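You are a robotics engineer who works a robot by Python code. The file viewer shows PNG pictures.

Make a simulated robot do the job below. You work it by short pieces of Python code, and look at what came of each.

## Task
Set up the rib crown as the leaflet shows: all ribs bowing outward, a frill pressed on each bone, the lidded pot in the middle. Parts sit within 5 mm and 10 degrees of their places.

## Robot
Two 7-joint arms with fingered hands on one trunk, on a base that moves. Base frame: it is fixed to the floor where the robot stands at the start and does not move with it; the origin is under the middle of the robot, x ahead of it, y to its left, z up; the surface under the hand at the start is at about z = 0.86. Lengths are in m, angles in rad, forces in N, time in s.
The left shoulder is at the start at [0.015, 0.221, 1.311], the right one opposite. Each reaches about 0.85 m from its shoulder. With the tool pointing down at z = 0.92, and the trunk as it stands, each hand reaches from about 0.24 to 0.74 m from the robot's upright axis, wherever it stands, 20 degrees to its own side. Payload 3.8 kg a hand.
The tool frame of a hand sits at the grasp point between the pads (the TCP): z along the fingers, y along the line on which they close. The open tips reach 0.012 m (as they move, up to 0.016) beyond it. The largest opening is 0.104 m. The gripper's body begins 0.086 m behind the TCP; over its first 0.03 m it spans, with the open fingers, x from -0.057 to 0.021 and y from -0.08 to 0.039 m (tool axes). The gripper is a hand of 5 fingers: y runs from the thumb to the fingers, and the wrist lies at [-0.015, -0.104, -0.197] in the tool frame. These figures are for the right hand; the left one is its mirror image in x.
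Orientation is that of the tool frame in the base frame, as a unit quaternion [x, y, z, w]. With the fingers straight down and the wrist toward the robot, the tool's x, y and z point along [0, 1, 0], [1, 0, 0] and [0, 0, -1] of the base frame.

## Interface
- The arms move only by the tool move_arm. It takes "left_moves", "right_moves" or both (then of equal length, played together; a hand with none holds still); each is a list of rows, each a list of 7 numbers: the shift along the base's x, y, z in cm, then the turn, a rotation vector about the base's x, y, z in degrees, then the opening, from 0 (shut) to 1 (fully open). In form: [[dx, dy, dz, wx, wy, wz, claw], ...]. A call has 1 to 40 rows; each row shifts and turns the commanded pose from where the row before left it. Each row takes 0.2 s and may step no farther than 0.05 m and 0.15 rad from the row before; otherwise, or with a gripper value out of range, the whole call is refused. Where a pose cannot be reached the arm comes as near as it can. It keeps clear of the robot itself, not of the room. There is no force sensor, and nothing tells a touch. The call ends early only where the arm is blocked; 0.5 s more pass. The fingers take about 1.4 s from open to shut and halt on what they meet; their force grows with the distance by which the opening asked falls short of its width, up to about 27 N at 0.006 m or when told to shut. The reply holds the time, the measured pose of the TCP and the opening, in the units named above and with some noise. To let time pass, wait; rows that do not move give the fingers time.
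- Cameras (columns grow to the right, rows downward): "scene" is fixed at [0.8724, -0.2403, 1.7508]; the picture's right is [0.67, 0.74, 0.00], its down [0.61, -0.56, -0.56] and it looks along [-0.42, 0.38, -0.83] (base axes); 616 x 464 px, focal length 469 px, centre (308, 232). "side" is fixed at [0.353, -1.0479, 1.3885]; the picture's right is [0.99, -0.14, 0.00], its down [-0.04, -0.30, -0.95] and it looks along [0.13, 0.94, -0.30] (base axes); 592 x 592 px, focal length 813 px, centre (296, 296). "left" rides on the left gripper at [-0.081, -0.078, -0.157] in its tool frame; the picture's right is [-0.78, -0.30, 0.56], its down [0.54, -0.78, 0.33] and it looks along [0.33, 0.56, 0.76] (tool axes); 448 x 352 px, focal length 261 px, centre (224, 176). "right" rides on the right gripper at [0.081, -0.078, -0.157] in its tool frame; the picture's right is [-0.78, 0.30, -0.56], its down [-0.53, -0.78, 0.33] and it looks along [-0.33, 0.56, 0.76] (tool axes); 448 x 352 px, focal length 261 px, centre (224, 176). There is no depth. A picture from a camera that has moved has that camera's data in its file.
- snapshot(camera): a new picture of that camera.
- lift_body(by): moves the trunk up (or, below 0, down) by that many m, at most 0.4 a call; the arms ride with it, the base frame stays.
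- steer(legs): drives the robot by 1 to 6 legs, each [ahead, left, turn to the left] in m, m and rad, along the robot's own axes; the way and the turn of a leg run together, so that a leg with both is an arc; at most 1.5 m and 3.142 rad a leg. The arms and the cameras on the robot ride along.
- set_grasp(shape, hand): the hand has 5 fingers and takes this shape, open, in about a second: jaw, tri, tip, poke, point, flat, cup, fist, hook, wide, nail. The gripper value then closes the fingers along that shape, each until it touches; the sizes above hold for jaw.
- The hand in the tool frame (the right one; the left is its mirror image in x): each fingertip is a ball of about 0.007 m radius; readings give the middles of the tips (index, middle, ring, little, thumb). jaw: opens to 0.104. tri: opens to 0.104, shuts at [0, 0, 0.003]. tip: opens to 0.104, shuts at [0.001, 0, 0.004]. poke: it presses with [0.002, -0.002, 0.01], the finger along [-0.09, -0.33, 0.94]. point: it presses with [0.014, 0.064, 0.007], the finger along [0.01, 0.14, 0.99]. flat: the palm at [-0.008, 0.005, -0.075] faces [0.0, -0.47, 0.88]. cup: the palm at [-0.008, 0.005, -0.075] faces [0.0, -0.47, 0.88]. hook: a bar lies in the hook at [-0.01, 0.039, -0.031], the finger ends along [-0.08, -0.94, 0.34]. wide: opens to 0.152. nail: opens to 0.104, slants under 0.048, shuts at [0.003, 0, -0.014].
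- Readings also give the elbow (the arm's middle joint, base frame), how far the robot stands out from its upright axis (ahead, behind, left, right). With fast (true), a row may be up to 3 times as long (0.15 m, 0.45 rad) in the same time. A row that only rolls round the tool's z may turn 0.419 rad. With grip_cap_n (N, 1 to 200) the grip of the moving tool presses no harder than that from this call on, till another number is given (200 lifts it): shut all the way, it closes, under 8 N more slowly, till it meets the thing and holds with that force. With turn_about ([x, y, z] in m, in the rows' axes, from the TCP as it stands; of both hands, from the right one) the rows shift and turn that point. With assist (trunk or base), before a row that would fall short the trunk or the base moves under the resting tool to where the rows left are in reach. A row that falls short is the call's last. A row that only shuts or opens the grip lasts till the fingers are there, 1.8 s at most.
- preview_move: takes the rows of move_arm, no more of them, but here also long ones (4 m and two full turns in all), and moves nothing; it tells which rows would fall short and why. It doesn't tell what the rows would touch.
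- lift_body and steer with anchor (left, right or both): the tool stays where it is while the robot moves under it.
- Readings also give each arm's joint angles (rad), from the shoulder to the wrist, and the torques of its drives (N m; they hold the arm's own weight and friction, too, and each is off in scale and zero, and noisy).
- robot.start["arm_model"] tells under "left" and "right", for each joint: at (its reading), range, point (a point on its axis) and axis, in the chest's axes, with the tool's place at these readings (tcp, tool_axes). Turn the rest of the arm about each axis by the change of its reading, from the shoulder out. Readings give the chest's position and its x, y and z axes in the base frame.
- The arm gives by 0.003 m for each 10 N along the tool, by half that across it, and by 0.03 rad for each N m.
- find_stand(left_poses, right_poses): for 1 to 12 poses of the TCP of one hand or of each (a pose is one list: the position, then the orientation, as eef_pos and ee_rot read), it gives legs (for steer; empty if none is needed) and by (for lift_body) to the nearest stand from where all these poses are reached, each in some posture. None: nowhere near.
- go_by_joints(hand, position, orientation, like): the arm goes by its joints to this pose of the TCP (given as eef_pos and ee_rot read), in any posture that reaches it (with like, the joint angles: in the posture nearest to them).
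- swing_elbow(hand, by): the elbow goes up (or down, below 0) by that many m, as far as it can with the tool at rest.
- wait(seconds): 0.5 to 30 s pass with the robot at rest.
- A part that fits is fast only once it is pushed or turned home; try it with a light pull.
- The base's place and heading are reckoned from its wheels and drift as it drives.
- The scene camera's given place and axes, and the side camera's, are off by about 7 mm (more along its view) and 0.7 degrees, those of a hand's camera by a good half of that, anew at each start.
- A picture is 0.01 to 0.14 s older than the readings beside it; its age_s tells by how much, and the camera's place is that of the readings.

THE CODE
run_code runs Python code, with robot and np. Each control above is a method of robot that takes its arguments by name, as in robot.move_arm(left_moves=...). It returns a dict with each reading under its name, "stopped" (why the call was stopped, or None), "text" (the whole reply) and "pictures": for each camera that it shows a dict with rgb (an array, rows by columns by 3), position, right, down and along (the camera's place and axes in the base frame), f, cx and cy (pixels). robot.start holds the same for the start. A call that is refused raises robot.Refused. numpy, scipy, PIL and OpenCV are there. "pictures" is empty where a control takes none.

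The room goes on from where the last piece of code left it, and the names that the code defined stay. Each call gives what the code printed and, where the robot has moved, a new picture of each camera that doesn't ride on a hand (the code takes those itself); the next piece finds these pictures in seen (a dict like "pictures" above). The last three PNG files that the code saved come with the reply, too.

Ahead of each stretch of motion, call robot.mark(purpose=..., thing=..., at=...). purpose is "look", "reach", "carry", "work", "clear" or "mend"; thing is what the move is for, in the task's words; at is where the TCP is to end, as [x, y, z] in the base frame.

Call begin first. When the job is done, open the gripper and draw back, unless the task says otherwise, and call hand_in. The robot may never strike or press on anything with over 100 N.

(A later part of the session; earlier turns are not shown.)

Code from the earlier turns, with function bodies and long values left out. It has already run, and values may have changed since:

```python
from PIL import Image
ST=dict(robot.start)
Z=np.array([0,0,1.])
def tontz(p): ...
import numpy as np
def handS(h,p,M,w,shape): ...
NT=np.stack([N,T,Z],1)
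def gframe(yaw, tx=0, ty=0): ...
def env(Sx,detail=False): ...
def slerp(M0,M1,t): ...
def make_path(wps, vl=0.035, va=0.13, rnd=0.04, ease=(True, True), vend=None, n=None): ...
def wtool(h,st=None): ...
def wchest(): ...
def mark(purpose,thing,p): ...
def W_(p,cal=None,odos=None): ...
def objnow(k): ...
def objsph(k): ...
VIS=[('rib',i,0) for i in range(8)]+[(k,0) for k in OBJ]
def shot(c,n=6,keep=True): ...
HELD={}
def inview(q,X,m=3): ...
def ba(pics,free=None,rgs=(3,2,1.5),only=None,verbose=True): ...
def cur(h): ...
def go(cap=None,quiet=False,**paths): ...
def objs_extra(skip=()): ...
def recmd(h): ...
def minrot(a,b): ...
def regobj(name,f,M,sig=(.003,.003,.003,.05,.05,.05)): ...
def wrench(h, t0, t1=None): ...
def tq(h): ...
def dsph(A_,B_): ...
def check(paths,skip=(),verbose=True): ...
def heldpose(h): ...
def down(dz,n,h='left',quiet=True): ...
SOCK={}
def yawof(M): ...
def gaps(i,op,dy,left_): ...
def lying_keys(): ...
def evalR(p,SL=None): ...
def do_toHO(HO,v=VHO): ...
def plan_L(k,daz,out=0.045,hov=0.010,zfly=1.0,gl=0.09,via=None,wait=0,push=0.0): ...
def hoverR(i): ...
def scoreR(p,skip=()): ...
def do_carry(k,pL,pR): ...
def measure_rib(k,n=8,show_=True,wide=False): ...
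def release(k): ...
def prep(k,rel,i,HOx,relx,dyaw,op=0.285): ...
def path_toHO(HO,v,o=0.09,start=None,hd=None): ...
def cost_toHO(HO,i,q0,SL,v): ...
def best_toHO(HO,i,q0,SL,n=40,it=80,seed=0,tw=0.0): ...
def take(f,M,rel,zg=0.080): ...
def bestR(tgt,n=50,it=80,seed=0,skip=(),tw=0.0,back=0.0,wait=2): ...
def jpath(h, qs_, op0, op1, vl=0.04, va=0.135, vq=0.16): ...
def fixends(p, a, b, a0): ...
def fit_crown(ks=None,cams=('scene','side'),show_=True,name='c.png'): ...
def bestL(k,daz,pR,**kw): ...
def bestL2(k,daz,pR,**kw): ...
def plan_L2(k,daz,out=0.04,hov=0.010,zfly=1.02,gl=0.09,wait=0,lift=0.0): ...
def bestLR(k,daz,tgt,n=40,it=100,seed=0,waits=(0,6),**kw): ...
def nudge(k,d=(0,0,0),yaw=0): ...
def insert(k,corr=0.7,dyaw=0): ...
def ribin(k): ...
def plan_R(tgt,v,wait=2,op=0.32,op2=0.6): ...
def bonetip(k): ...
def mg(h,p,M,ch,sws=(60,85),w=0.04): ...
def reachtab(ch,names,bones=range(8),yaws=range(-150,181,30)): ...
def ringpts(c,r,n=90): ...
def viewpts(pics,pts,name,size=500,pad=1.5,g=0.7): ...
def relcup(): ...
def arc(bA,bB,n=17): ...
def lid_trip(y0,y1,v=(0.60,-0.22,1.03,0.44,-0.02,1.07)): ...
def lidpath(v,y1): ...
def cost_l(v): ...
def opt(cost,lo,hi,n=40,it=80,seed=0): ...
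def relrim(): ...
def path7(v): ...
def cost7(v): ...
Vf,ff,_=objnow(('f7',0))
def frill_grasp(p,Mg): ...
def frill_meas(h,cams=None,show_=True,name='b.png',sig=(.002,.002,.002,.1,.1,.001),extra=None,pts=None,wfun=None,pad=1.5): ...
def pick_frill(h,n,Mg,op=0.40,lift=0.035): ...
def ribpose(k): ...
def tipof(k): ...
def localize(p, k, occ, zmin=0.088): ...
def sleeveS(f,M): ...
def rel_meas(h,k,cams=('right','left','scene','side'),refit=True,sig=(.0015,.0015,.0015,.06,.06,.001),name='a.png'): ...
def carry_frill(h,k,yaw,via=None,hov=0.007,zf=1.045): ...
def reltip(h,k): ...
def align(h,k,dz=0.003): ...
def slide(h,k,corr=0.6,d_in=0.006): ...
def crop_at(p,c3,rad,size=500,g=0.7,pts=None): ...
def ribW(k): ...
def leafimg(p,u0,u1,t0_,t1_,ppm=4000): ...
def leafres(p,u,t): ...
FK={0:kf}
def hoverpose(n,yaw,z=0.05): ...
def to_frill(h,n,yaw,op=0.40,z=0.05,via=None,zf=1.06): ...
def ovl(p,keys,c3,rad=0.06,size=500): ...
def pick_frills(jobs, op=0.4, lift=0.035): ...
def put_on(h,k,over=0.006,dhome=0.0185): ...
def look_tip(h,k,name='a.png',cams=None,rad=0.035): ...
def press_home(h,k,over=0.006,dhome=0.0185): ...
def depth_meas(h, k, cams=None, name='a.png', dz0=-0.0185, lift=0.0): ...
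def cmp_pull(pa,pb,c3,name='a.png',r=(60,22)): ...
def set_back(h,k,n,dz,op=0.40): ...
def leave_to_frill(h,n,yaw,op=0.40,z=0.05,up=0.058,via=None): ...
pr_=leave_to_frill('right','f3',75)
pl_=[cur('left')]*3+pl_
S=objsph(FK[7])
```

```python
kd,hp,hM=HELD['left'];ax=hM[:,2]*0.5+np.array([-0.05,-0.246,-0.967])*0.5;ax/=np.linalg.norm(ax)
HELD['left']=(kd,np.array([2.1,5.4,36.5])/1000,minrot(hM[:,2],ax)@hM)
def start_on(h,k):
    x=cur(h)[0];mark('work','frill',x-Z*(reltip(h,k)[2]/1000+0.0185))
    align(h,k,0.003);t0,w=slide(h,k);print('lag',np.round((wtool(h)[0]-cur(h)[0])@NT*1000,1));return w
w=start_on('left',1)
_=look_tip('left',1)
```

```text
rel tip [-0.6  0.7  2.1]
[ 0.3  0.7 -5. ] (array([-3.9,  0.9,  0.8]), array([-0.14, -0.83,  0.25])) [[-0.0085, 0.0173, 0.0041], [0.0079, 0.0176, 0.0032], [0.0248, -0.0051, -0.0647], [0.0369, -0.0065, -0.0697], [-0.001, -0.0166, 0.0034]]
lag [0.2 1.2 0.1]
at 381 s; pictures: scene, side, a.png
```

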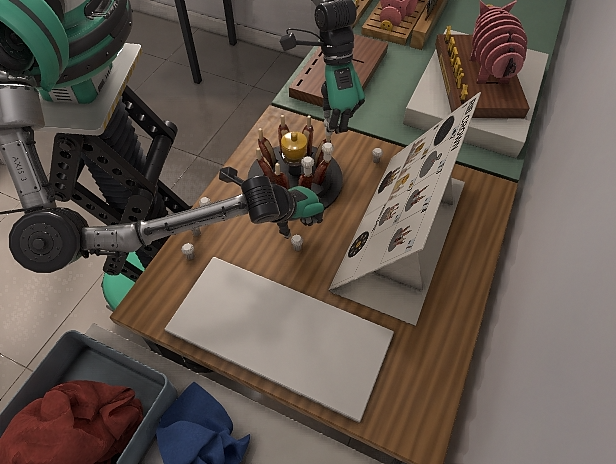

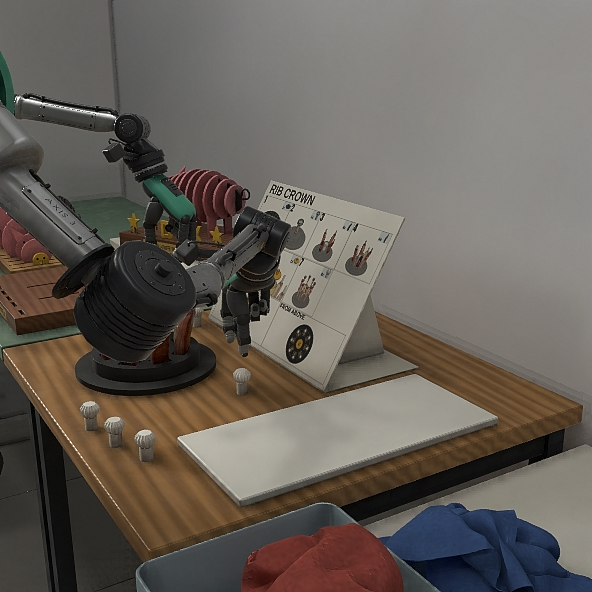

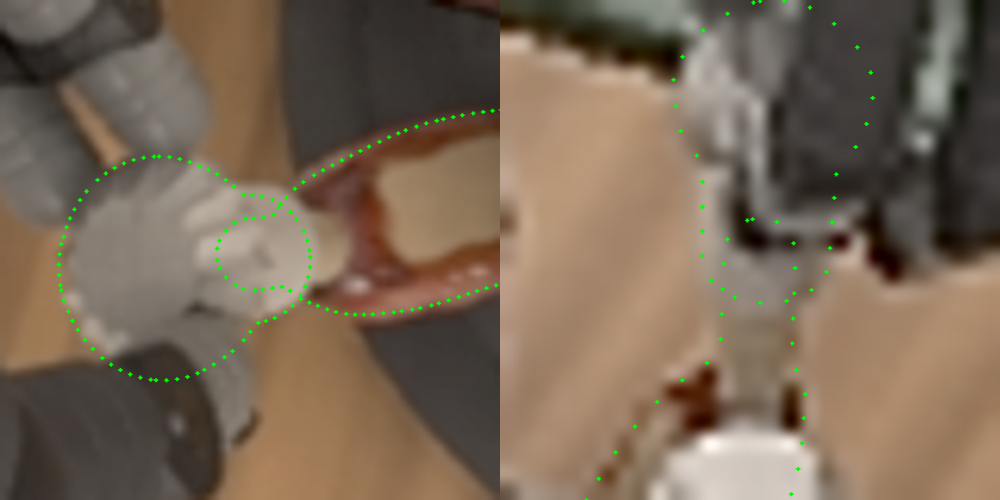

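```python
t0=press_home('left',1,over=0.006)
f,M,fr,Mr,psA=depth_meas('left',1,name='a.png')
```

```text
pressed [  1.3   1.  -18.4] (array([ -0.7,  -1.2, -10. ]), array([-0.01, -0.24,  0.08])) cmd-meas z -6.2 0.021 [[-0.0083, 0.0163, 0.0025], [0.0087, 0.0157, 0.003], [0.0249, -0.0036, -0.0643], [0.0369, -0.0065, -0.0697], [-0.0015, -0.0169, 0.0014]]
rib rise 4.2 (sig 1.3) frill rel tip [ -0.8  -0.8 -23.6] frill foot z 0.9814 (sig 0.8) axis [-0.011  0.028  1.   ] [0.51, 0.51, 0.5, 0.5, 0.49]
at 383 s; pictures: scene, side, a.png
```

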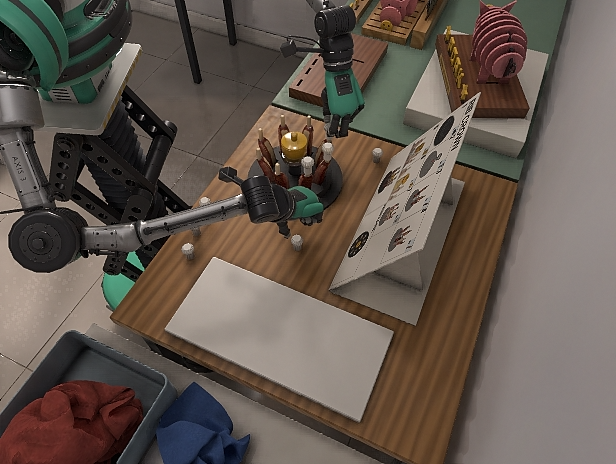

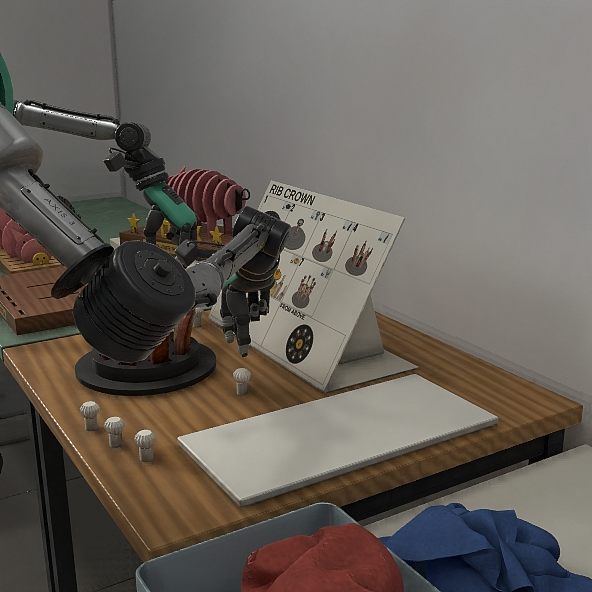

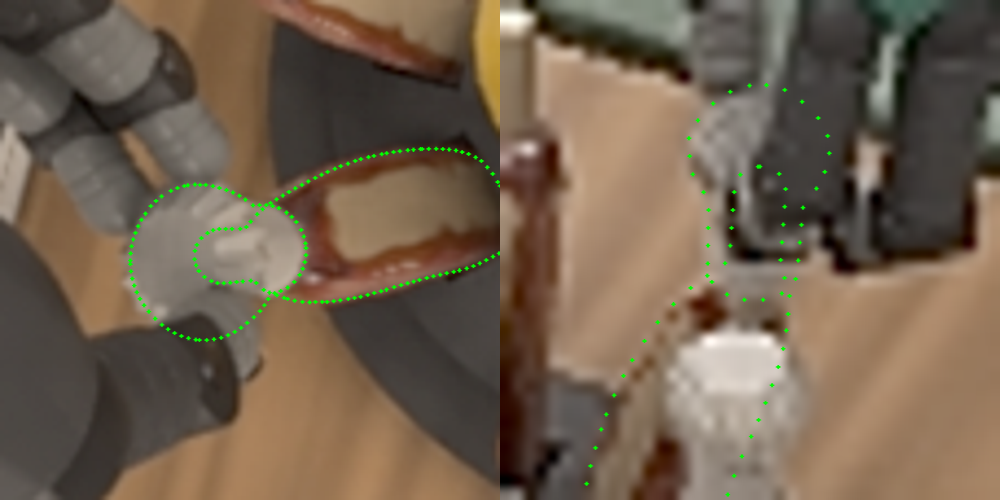

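```python
def pull(h,k,psA,up=0.006,name='a.png'):
    lag=(wtool(h)[0]-cur(h)[0])[2];x,M_,o=cur(h);z0=wtool(h)[0][2];d=max(lag,0)+up;mark('work','frill',x+Z*d);down(-d,3,h)
    rise=wtool(h)[0][2]-z0;print('hand rose %.1f'%(rise*1000),ST[h+'_grip_width'])
    psB=[shot(p['cam'],8,False) for p in psA];cmp_pull(psA,psB,tipof(k)-Z*0.028,name);return rise,psB
rise,psB=pull('left',1,psA)
```

```text
hand rose 5.7 0.0198
at 384 s; pictures: scene, side, a.png
```

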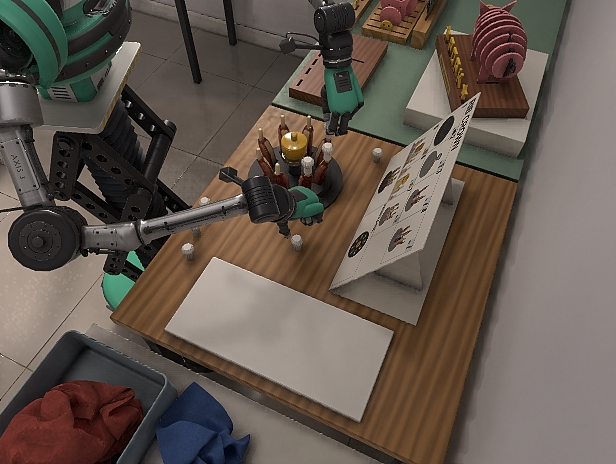

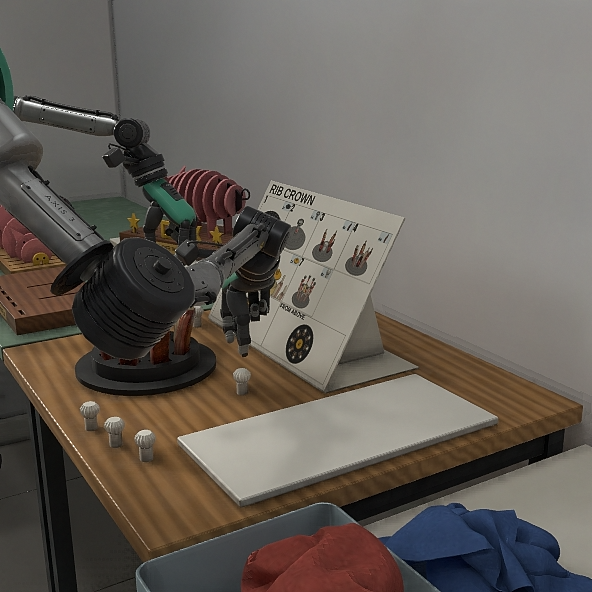

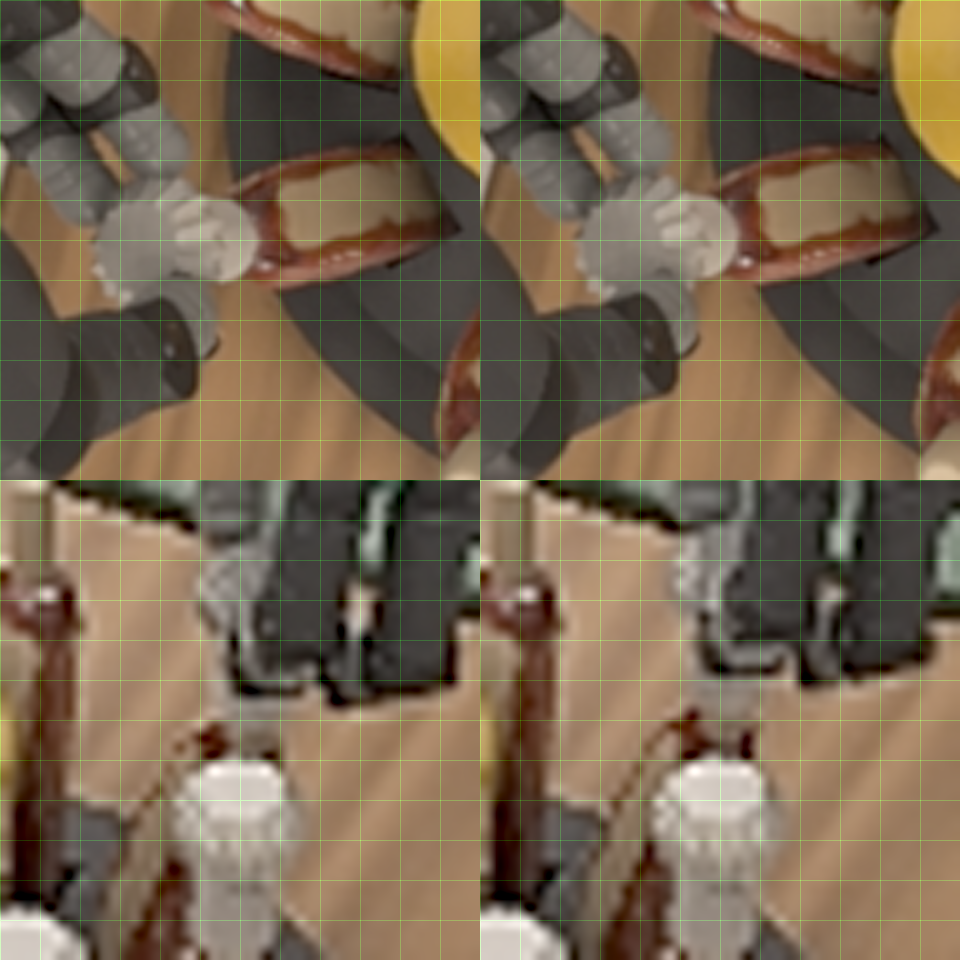

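```python
set_back('left',1,'f5',0.0052)
recmd('left')
for y in(0,10,20):
    pl_=leave_to_frill('left','f6',y)
    print(y,check({'left':pl_},skip=[FK[1]]))
    Mg=gframe(y);c=frill_grasp(objnow(('f6',0))[1],Mg);print(env(handS('left',c,Mg,0.042,'tri')))
S=objsph(FK[1]);print([round(dsph(handS('left',p,M,o*.104,'tri'),S),3) for p,M,o in pl_])
```

```text
left 12 {'parts': (0.014, 0), 'jm': (0.721, 11)} [ 1.34  0.33 -1.84  0.99  1.18 -0.58  0.62] 101
  hands apart min 0.154 at 0
0 True
0.01614509045952677
left 13 {'parts': (0.014, 0), 'jm': (0.68, 12)} [ 1.36  0.3  -1.89  1.01  1.03 -0.66  0.94] 103
  hands apart min 0.154 at 0
10 True
0.015805044339058286
left 14 {'parts': (0.014, 0), 'jm': (0.654, 13)} [ 1.37  0.26 -1.91  1.01  0.95 -0.76  1.19] 104
  hands apart min 0.154 at 0
20 True
0.01571302513836511
[0.011, 0.025, 0.039, 0.042, 0.049, 0.052, 0.057, 0.064, 0.067, 0.068, 0.075, 0.075, 0.067, 0.063]
at 387 s; pictures: scene, side
```

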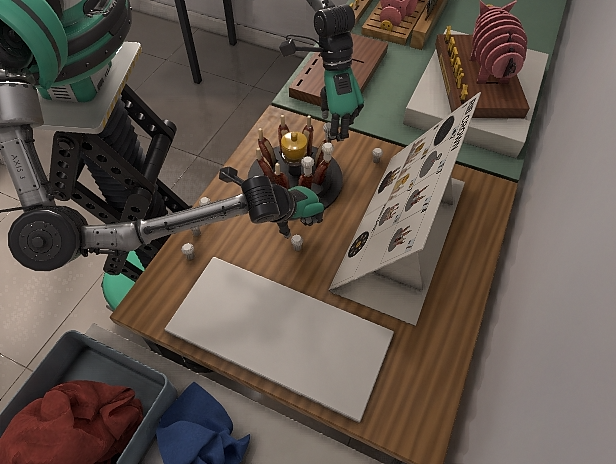

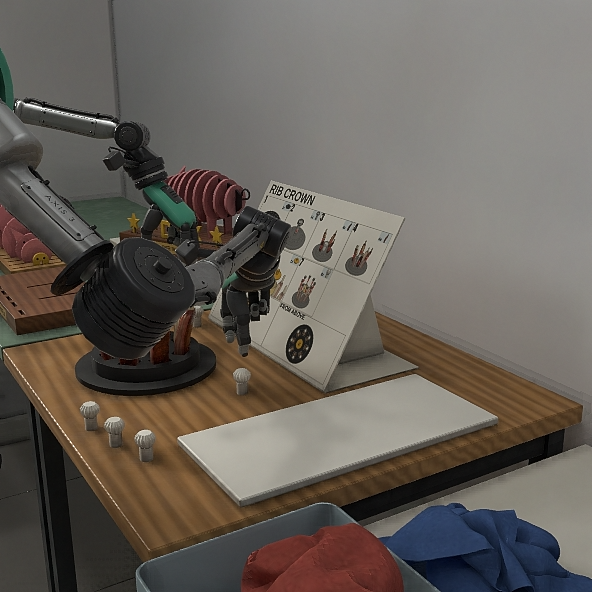

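```python
pl_=leave_to_frill('left','f6',0);mark('reach','frill',pl_[-1][0]);go(left=pl_)
def remeas(jobs,name='a.png'):
    ps={c:shot(c,8,False) for c in list(jobs)+['scene','side']};keys=[(n,0) for n in jobs.values()];b4={k:tontz(objnow(k)[1]) for k in keys}
    obs,sg=ba(list(ps.values()),free=keys,only=keys)
    for k in keys: print(k,np.round((tontz(objnow(k)[1])-b4[k])*1000,1),np.round(sg[k]*1000,1))
    Image.fromarray(np.hstack([ovl(ps[h],[(n,0)],objnow((n,0))[1]+Z*0.03) for h,n in jobs.items()])).save(name)
remeas({'left':'f6','right':'f3'})
for h,n,y in(('right','f3',75),('left','f6',0)):
    Mg=gframe(y);c=frill_grasp(objnow((n,0))[1],Mg)
    print(check({h:make_path([cur(h),(c+Z*0.02,Mg,0.4),(c,Mg,0.4)],vl=0.022,rnd=0.008)},skip=[(n,0)]))
```

```text
left t 389.8 ntz [0.517  0.278  0.9471] w 0.0411 q [ 1.34  0.34 -1.82  1.    1.17 -0.6   0.61] sw 100 chest z 1.3449
   err mm [-0.7  1.2  2.2] deg [ 0.25  0.03 -0.09]
left 389.8 61 med 0.25 | right 389.8 56 med 0.25 | scene 389.8 51 med 0.29 | side 389.8 47 med 0.17 | 
('f6', 0) [-1.4 -0.6  0. ] [0.2 0.2]
('f3', 0) [ 0.1 -0.   0. ] [0.1 0.2]
right 5 {'table': (0.025, 4), 'jm': (0.849, 0)} [ 0.29  0.72 -0.49  1.56  1.19 -1.01 -0.75] 54
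  hands apart min 0.201 at 0
True
left 5 {'table': (0.025, 4), 'leaflet': (0.017, 4), 'prop': (0.03, 4), 'parts': (0.009, 4), 'jm': (0.649, 4)} [ 1.24  0.25 -1.83  0.82  1.19 -0.5   0.54] 100
  hands apart min 0.184 at 4
True
at 390 s; pictures: scene, side, a.png
```

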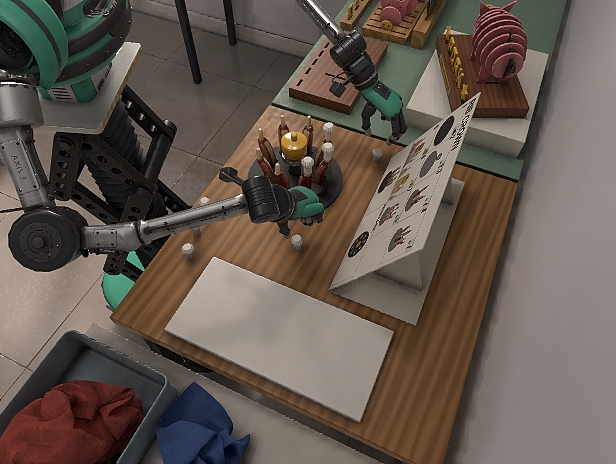

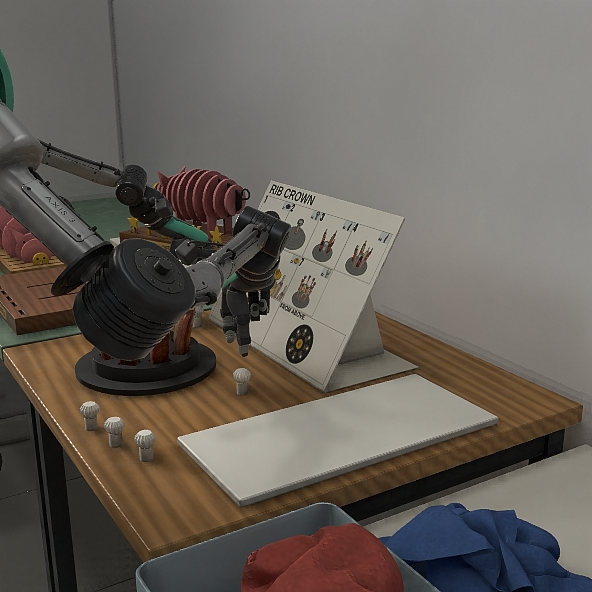

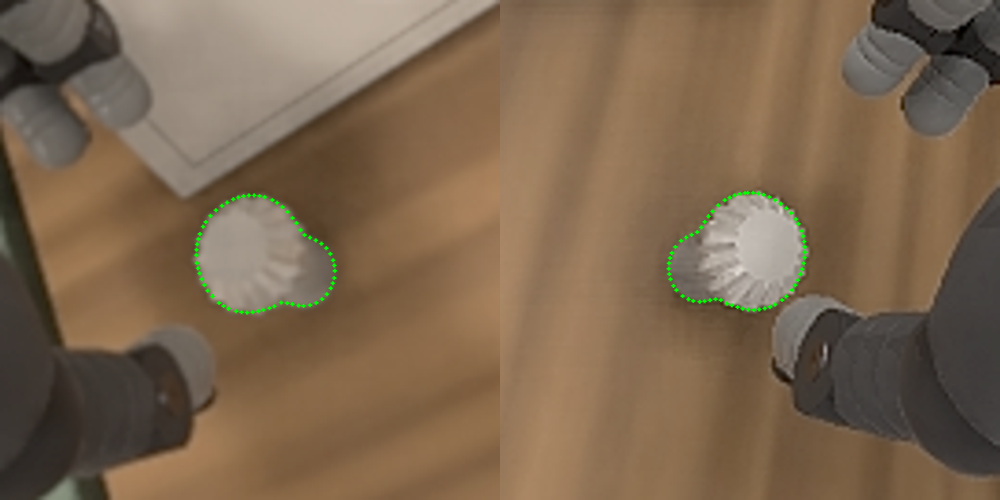

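```python
ex=objs_extra([('f6',0)]);ch=wchest()
for y in(-15,-8,0,8,14,20,26):
    Mg=gframe(y);c=frill_grasp(objnow(('f6',0))[1],Mg);hs=handS('left',c,Mg,0.042,'tri')
    al=np.vstack([objsph(k) for k in VIS if k!=('f6',0)]);d=np.linalg.norm(hs[:,None,:3]-al[None,:,:3],axis=-1)-hs[:,None,3]-al[None,:,3];i=np.unravel_index(d.argmin(),d.shape)[0]
    print(y,round(d.min(),4),np.round(Mg.T@(hs[i,:3]-c),3),hs[i,3],round(env(hs),3),round(float(mg('left',c,Mg,ch,sws=(100,))),2))
```

```text
-15 0.0164 [-0.085 -0.085 -0.166] 0.024 0.016 0.25
-8 0.0102 [-0.085 -0.085 -0.166] 0.024 0.017 0.31
0 0.0091 [-0.085 -0.085 -0.166] 0.024 0.017 0.35
8 0.0147 [-0.085 -0.085 -0.166] 0.024 0.017 0.37
14 0.0223 [-0.085 -0.085 -0.166] 0.024 0.017 0.37
20 0.0281 [-0.085 -0.085 -0.166] 0.024 0.017 0.37
26 0.0304 [-0.085 -0.085 -0.166] 0.024 0.017 0.38
at 390 s; pictures: none, as the robot has not moved
```

```python
pick_frills({'right':('f3',gframe(75)),'left':('f6',gframe(15))})
_=frill_meas('left',name='a.png',sig=(.002,.002,.002,.15,.15,.001));_=frill_meas('right',name='b.png',sig=(.002,.002,.002,.15,.15,.001))
```

```text
right head in tool [ 0.6 -0.3  3.7]
left head in tool [0.6 0.9 3.4]
0.0222 [[0.0096, 0.0166, 0.0036], [-0.0089, 0.017, 0.0031], [-0.0258, -0.0065, -0.0602], [-0.0356, -0.0084, -0.0656], [0.0007, -0.0171, 0.0016]]
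0.0196 [[-0.0093, 0.0167, 0.0036], [0.0085, 0.0186, 0.0028], [0.0236, -0.0072, -0.0618], [0.0365, -0.008, -0.0675], [0.0002, -0.0157, 0.0019]]
0.021 [[0.0096, 0.0166, 0.0036], [-0.0088, 0.0169, 0.0037], [-0.0247, -0.0035, -0.0659], [-0.037, -0.0047, -0.0709], [0.0001, -0.0187, 0.0029]]
0.0212 [[-0.0093, 0.0167, 0.0036], [0.0091, 0.0177, 0.0029], [0.0255, -0.0042, -0.066], [0.037, -0.0061, -0.0711], [-0.0001, -0.0166, 0.0022]]
in left origin [ 1.3  0.6 31.9] axis [-0.017 -0.04  -0.999] [('left', 48, 0.11), ('scene', 25, 0.47), ('side', 0, 0)] [0.3 0.8 0.9] [1.1 0.8 0.1] [0.52, 0.51, 0.51, 0.51, 0.51]
in right origin [-0.5 -0.3 31.6] axis [ 0.034  0.024 -0.999] [('right', 51, 0.19), ('scene', 12, 0.21), ('side', 41, 0.24)] [0.2 0.5 0.4] [1.1 0.6 0.1] [0.64, 0.63, 0.63, 0.63, 0.63]
at 394 s; pictures: scene, side, a.png, b.png
```

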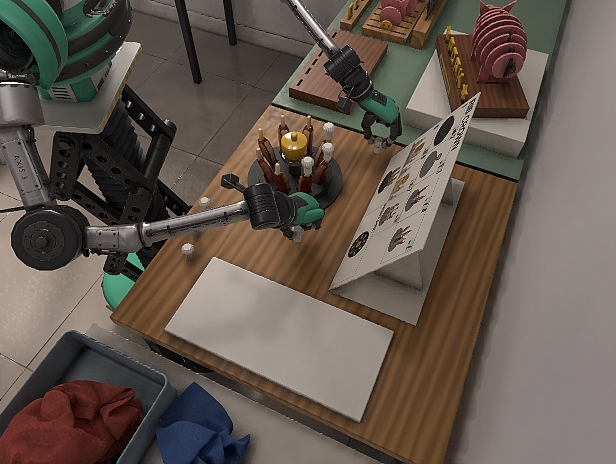

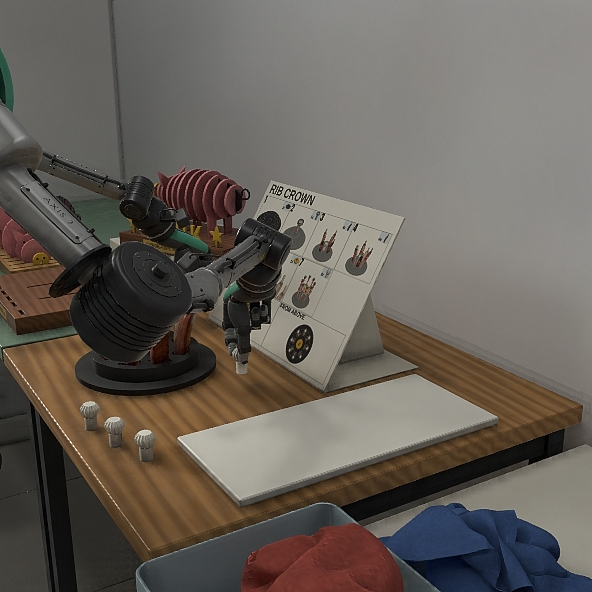

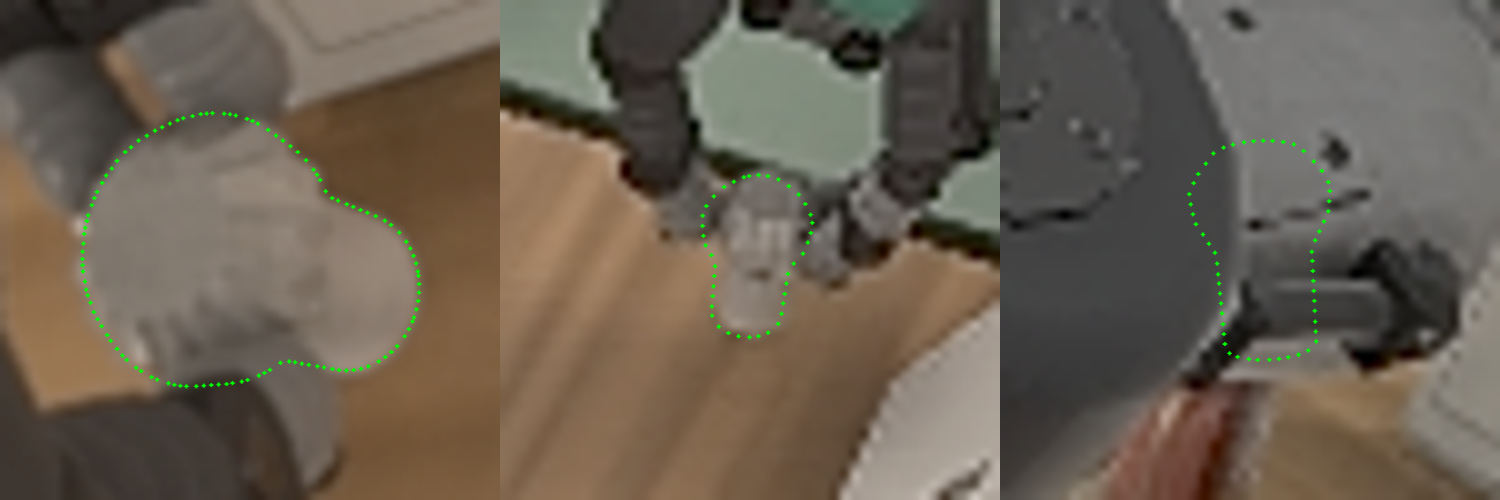

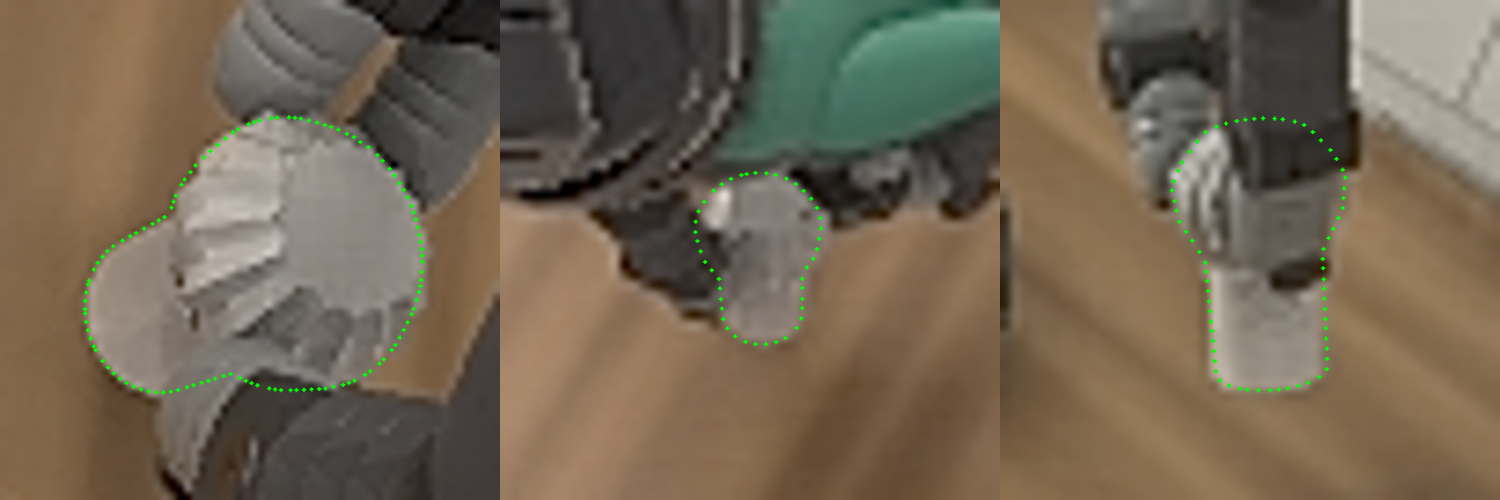

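```python
recmd('left');recmd('right')
for yr,yl in((90,-15),(90,-30),(80,-30),(90,-45)):
    pr_=carry_frill('right',6,yr);pl_=carry_frill('left',2,yl)
    print(yr,yl,check({'right':pr_,'left':pl_},skip=[SOCK[6],SOCK[2]]))
    ex=objs_extra([SOCK[6],SOCK[2]])
    print([round(ex(handS(h,p[-1][0]-Z*0.032,p[-1][1],0.042,'tri'),0)['parts'],3) for h,p in(('right',pr_),('left',pl_))])
```

```text
right 10 {'parts': (0.036, 9), 'jm': (0.529, 7)} [ 0.46  0.7  -0.57  1.96  1.22 -1.32 -0.49] 49
  held clear [0.044 0.091 0.064 0.045 0.043]
left 11 {'parts': (0.032, 10), 'jm': (0.566, 8)} [ 1.54  0.79 -1.83  1.93  1.03 -0.82  0.77] 97
  held clear [0.042 0.087 0.059 0.032 0.045 0.043]
  hands apart min 0.095 at 10
90 -15 True
[0.013, 0.011]
right 10 {'parts': (0.036, 9), 'jm': (0.529, 7)} [ 0.46  0.7  -0.57  1.96  1.22 -1.32 -0.49] 49
  held clear [0.044 0.091 0.064 0.045 0.043]
left 12 {'parts': (0.031, 11), 'jm': (0.634, 9)} [ 1.52  0.8  -1.81  1.86  1.29 -0.73  0.31] 97
  held clear [0.043 0.087 0.068 0.044 0.04  0.043]
  hands apart min 0.088 at 11
90 -30 True
[0.013, 0.007]
right 10 {'parts': (0.034, 9), 'jm': (0.455, 7)} [ 0.41  0.72 -0.55  2.04  1.09 -1.27 -0.29] 49
  held clear [0.044 0.091 0.064 0.045 0.043]
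left 12 {'parts': (0.031, 11), 'jm': (0.634, 9)} [ 1.52  0.8  -1.81  1.86  1.29 -0.73  0.31] 97
  held clear [0.043 0.087 0.068 0.044 0.04  0.043]
  hands apart min 0.090 at 11
80 -30 True
[0.015, 0.007]
right 10 {'parts': (0.036, 9), 'jm': (0.529, 7)} [ 0.46  0.7  -0.57  1.96  1.22 -1.32 -0.49] 49
  held clear [0.044 0.091 0.064 0.045 0.043]
left 13 {'parts': (0.03, 12), 'jm': (0.708, 0)} [ 1.47  0.79 -1.74  1.77  1.57 -0.75 -0.19] 95
  held clear [0.043 0.087 0.073 0.052 0.032 0.045 0.043]
  hands apart min 0.083 at 12
90 -45 True
[0.013, 0.009]
at 394 s; pictures: scene, side
```

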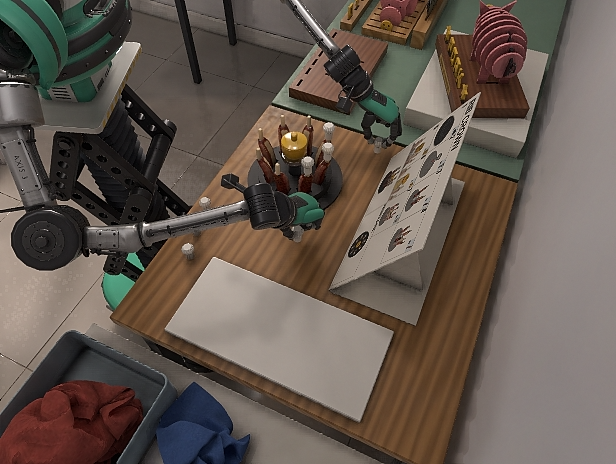

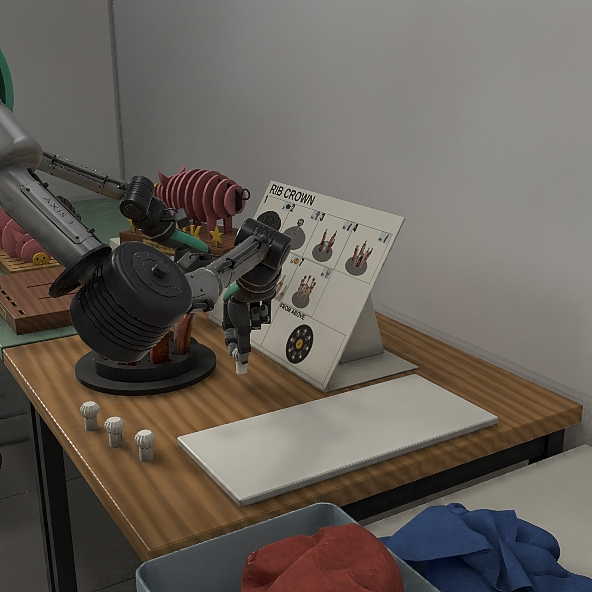

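```python
pr_=carry_frill('right',6,90);pl_=carry_frill('left',2,-15)
mark('carry','frill',pr_[-1][0]);go(right=pr_,left=pl_)
H0={h:HELD[h] for h in HELD}
rel_meas('right',6,name='a.png');rel_meas('left',2,name='b.png')
```

```text
right t 397.0 ntz [0.3592 0.0457 1.0396] w 0.0209 q [ 0.46  0.69 -0.56  1.96  1.21 -1.32 -0.49] sw 49 chest z 1.346
   err mm [ 0.1  0.4 -0.2] deg [ 0.06 -0.02  0.11]
left t 397.0 ntz [0.3575 0.2111 1.0419] w 0.0213 q [ 1.56  0.78 -1.86  1.93  1.03 -0.8   0.78] sw 98 chest z 1.346
   err mm [-0.4  0.2  1. ] deg [ 0.2  -0.08 -0.23]
tip moved [-1.  -1.5 -0.7]
[('right', [1.2, -0.1], 55), ('left', [0.0, 2.2], 97), ('scene', [0.6, -0.5], 47)]
[('right', 48, 0.41), ('left', 74, 0.32), ('scene', 18, 0.29)] [0.3 0.2 0.3] [0.55, 0.55, 0.54, 0.54, 0.54] in hand [-0.6  0.9 32.7]
frill foot rel tip [1.2 3.1 6.4] axis [-0.012  0.028  1.   ] bone axis [-0.001 -0.001  1.   ]
tip moved [ 0.   1.1 -0.6]
[('right', [-0.2, 0.5], 106), ('left', [1.0, 1.1], 71), ('scene', [-0.1, 0.1], 39)]
[('right', 56, 0.18), ('left', 47, 0.51), ('scene', 28, 0.3)] [0.4 0.5 0.4] [0.55, 0.55, 0.55, 0.54, 0.54] in hand [ 1.7  0.9 32.4]
frill foot rel tip [ 0.1 -0.4  8.1] axis [0.028 0.02  0.999] bone axis [ 0.001 -0.011  1.   ]
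at 397 s; pictures: scene, side, a.png, b.png
```

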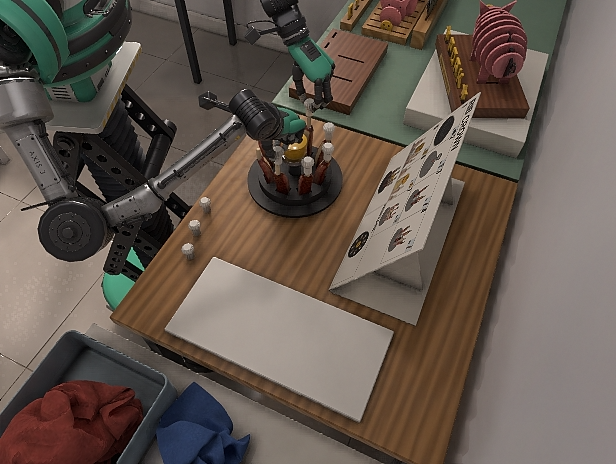

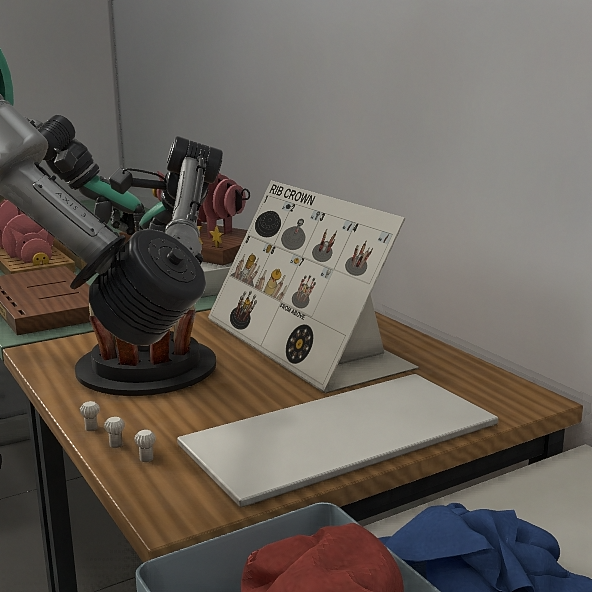

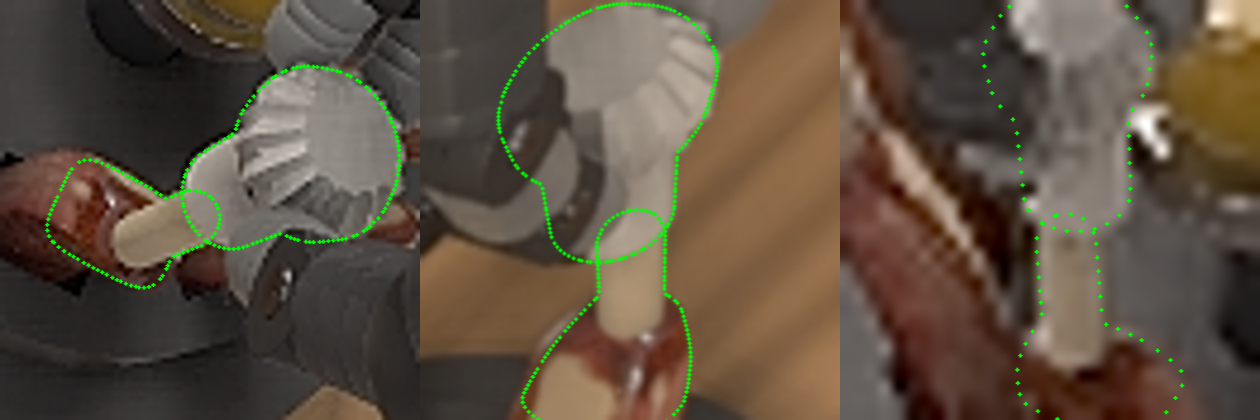

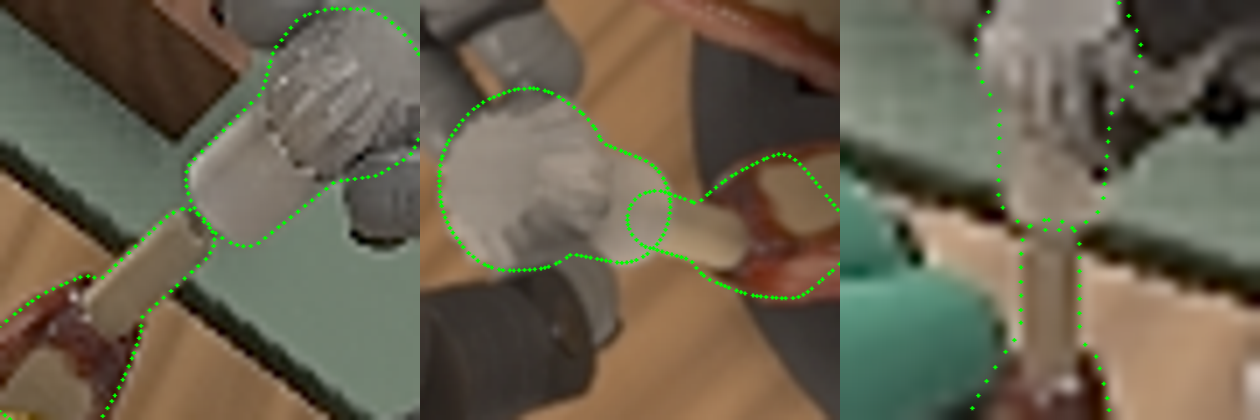

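```python
def start_on2(J):
    h0=list(J)[0];mark('work','frill',cur(h0)[0]-Z*(reltip(h0,J[h0])[2]/1000+0.0185));P={}
    for h,k in J.items():
        recmd(h);x,M_,o=cur(h);f,M=heldpose(h);Mt=minrot(M[:,2],ribpose(k)[1][:,2])@M_;pt=tipof(k)+Z*0.003-Mt@HELD[h][1]
        P[h]=[(x+(pt-x)*np.array([a,a,b]),slerp(M_,Mt,a),o) for a,b in((0.6,0.3),(1,0.7),(1,1))]
    go(**P,quiet=True);P={};T0={}
    for h,k in J.items():
        e=reltip(h,k)/1000;print(h,'lined up',e*1000);x,M_,o=cur(h);sh=-(NT[:,:2]@e[:2])*0.6;T0[h]=tq(h);d=e[2]+0.006;assert np.hypot(*e[:2])<0.0025
        P[h]=[(x+sh-Z*d*b,M_,o) for b in(0.15,0.55,1)]
    go(**P,quiet=True)
    for h,k in J.items(): print(h,reltip(h,k),wrench(h,T0[h]),'lag',np.round((wtool(h)[0]-cur(h)[0])@NT*1000,1),ST[h+'_grip_width'])
def look2(J,name='a.png',rad=0.035):
    ps={c:shot(c,8,False) for c in('right','left','scene')};rows=[]
    for h,k in J.items():
        f,M=heldpose(h);rows.append(np.hstack([ovl(p,[SOCK[k],f+Vf@M.T],tipof(k)-Z*0.005,rad,420) if inview(W_(p),tipof(k)[None])[0] else np.zeros((420,420,3),np.uint8) for p in ps.values()]))
    Image.fromarray(np.vstack(rows)).save(name);return ps
J={'right':6,'left':2}
start_on2(J);_=look2(J)
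```

```text
right lined up [-1.2 -0.6  2.8]
left lined up [-1.3 -0.5  1.9]
right [ 0.9  0.6 -5.2] (array([-5.6, -7.1, -0.1]), array([ 1.46, -1.05, -0.83])) lag [0.2 0.4 0.6] 0.0209
left [ 2.   0.1 -4.9] (array([ 0.1, -0. , -1.1]), array([ 0.02, -0.23,  0.14])) lag [ 1.2 -0.1  0. ] 0.0213
at 399 s; pictures: scene, side, a.png
```

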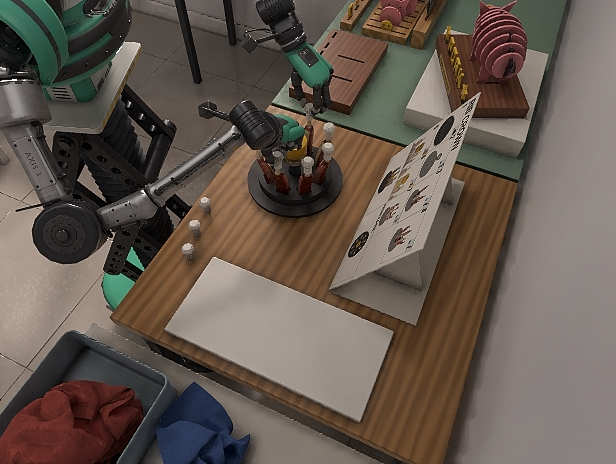

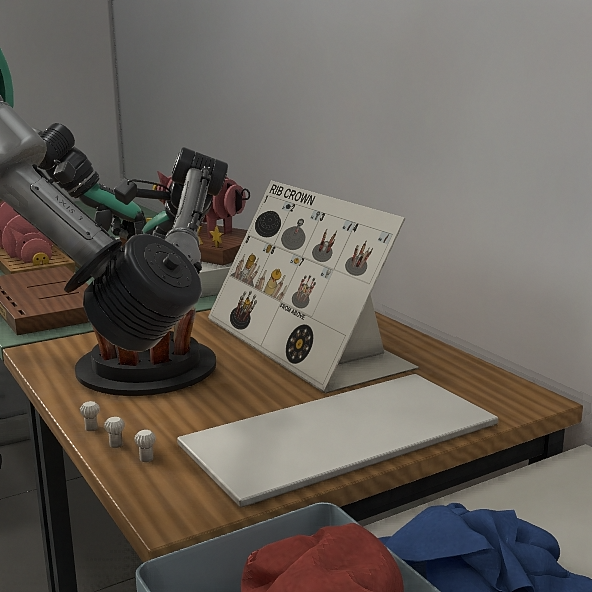

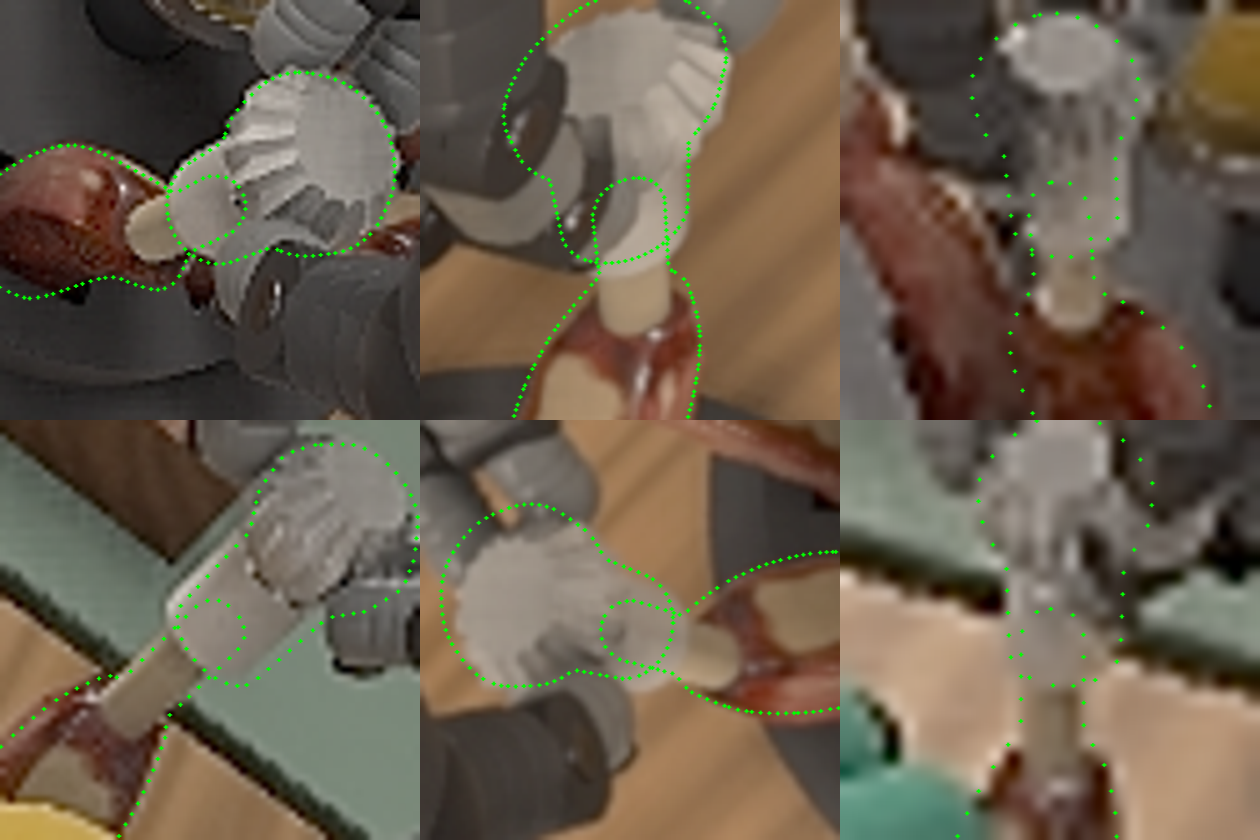

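```python
def press2(J,over=0.006,dhome=0.0185):
    P={};T0={}
    for h,k in J.items():
        T0[h]=tq(h);e=reltip(h,k)/1000;x,M_,o=cur(h);sh=-(NT[:,:2]@e[:2])*0.4;d=e[2]+dhome+over
        P[h]=[(x+sh*min(1,b*2)-Z*d*b,M_,o) for b in(0.25,0.55,0.8,0.93,1)]
    go(**P,quiet=True)
    for h,k in J.items(): print(h,'pressed',reltip(h,k),wrench(h,T0[h]),'cmd-meas z',round((cur(h)[0]-wtool(h)[0])[2]*1000,1),ST[h+'_grip_width'])
press2(J);PA=look2(J)
```

```text
right pressed [ -0.9   0.2 -19.9] (array([-0.7, -0.1, -7.3]), array([ 0.32, -0.18, -0.08])) cmd-meas z -5.2 0.0223
left pressed [  1.9  -0.3 -20.5] (array([-1.5,  0.5, -6.1]), array([-0.21,  0.05, -0.23])) cmd-meas z -3.9 0.0222
at 400 s; pictures: scene, side, a.png
```

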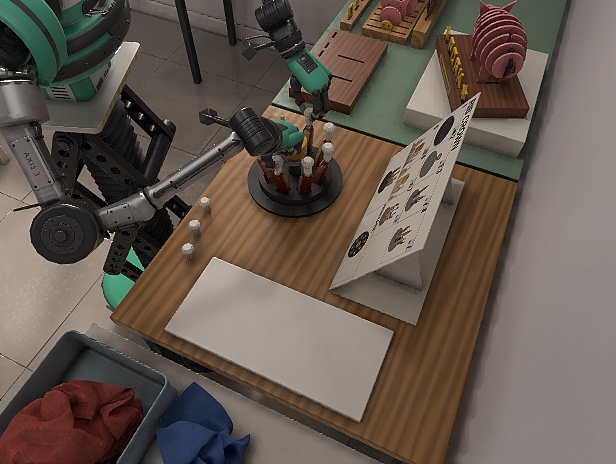

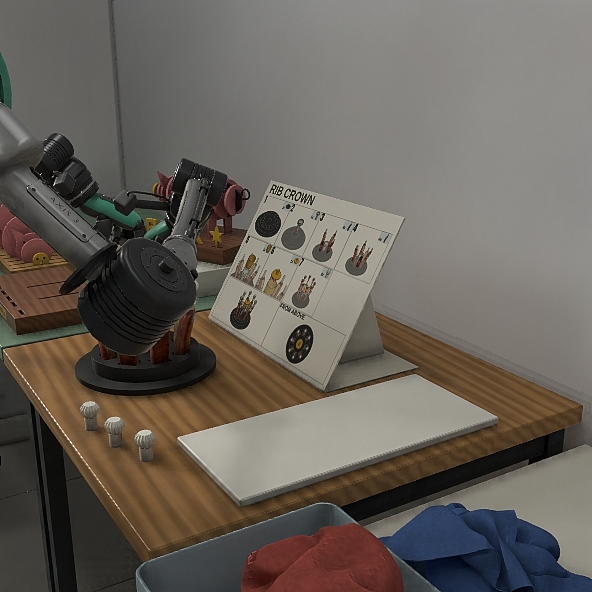

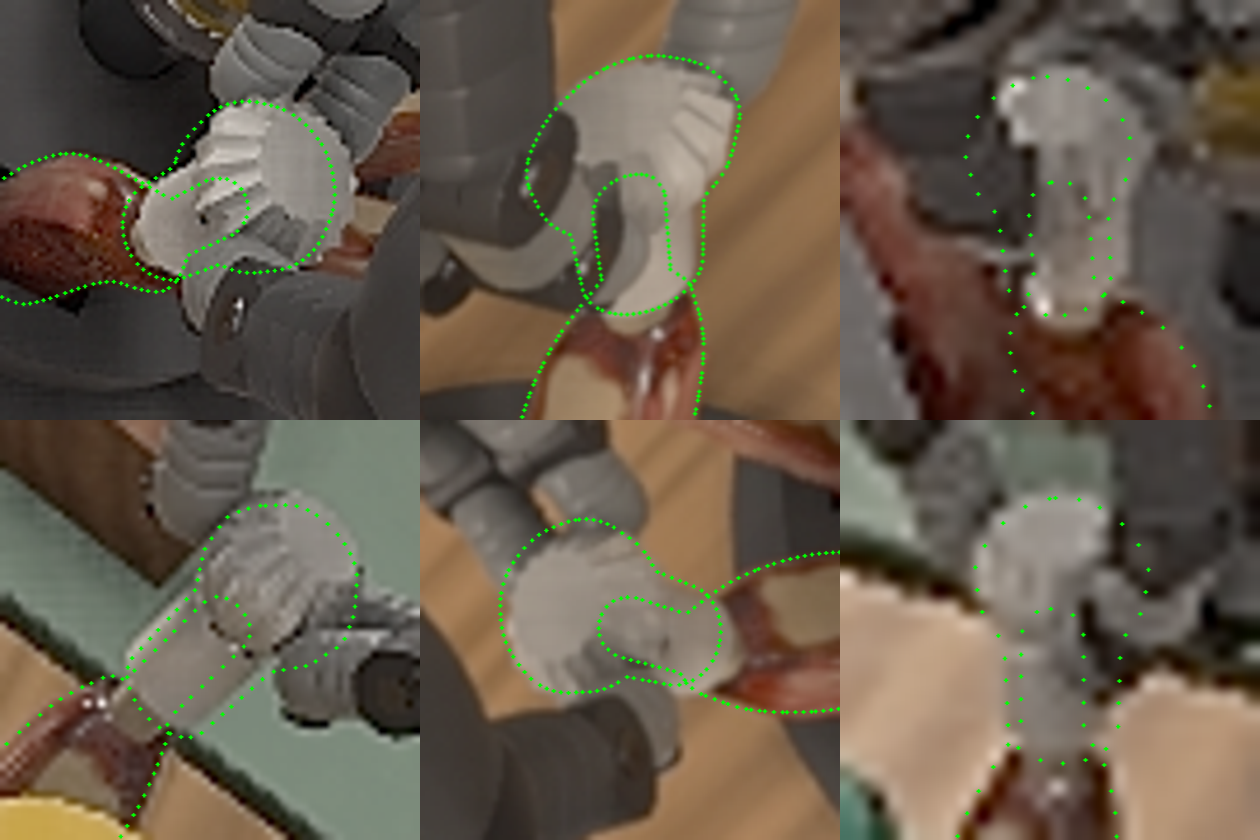

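```python
def pull2(J,PA,up=0.006,name='a.png'):
    P={};z0={}
    for h,k in J.items():
        lag=(wtool(h)[0]-cur(h)[0])[2];x,M_,o=cur(h);z0[h]=wtool(h)[0][2];d=max(lag,0)+up;P[h]=[(x+Z*d*b,M_,o) for b in(0.3,0.75,1)]
    h0=list(J)[0];mark('work','frill',P[h0][-1][0]);go(**P,quiet=True);rise={h:wtool(h)[0][2]-z0[h] for h in J};print({h:round(v*1000,1) for h,v in rise.items()},[ST[h+'_grip_width'] for h in J])
    PB={c:shot(c,8,False) for c in PA};rows=[]
    for h,k in J.items():
        row=[]
        for c in[c for c in PA if c!=h][:2]:
            for p in(PA[c],PB[c]): row.append(ovl(p,[SOCK[k]],tipof(k)-Z*0.028,0.04,360) if inview(W_(p),tipof(k)[None]-Z*0.028)[0] else np.zeros((360,360,3),np.uint8))
        rows.append(np.hstack(row))
    Image.fromarray(np.vstack(rows)).save(name);return rise,PB
rise,PB=pull2(J,PA)
```

```text
{'right': np.float64(6.9), 'left': np.float64(5.6)} [0.0211, 0.021]
at 402 s; pictures: scene, side, a.png
```

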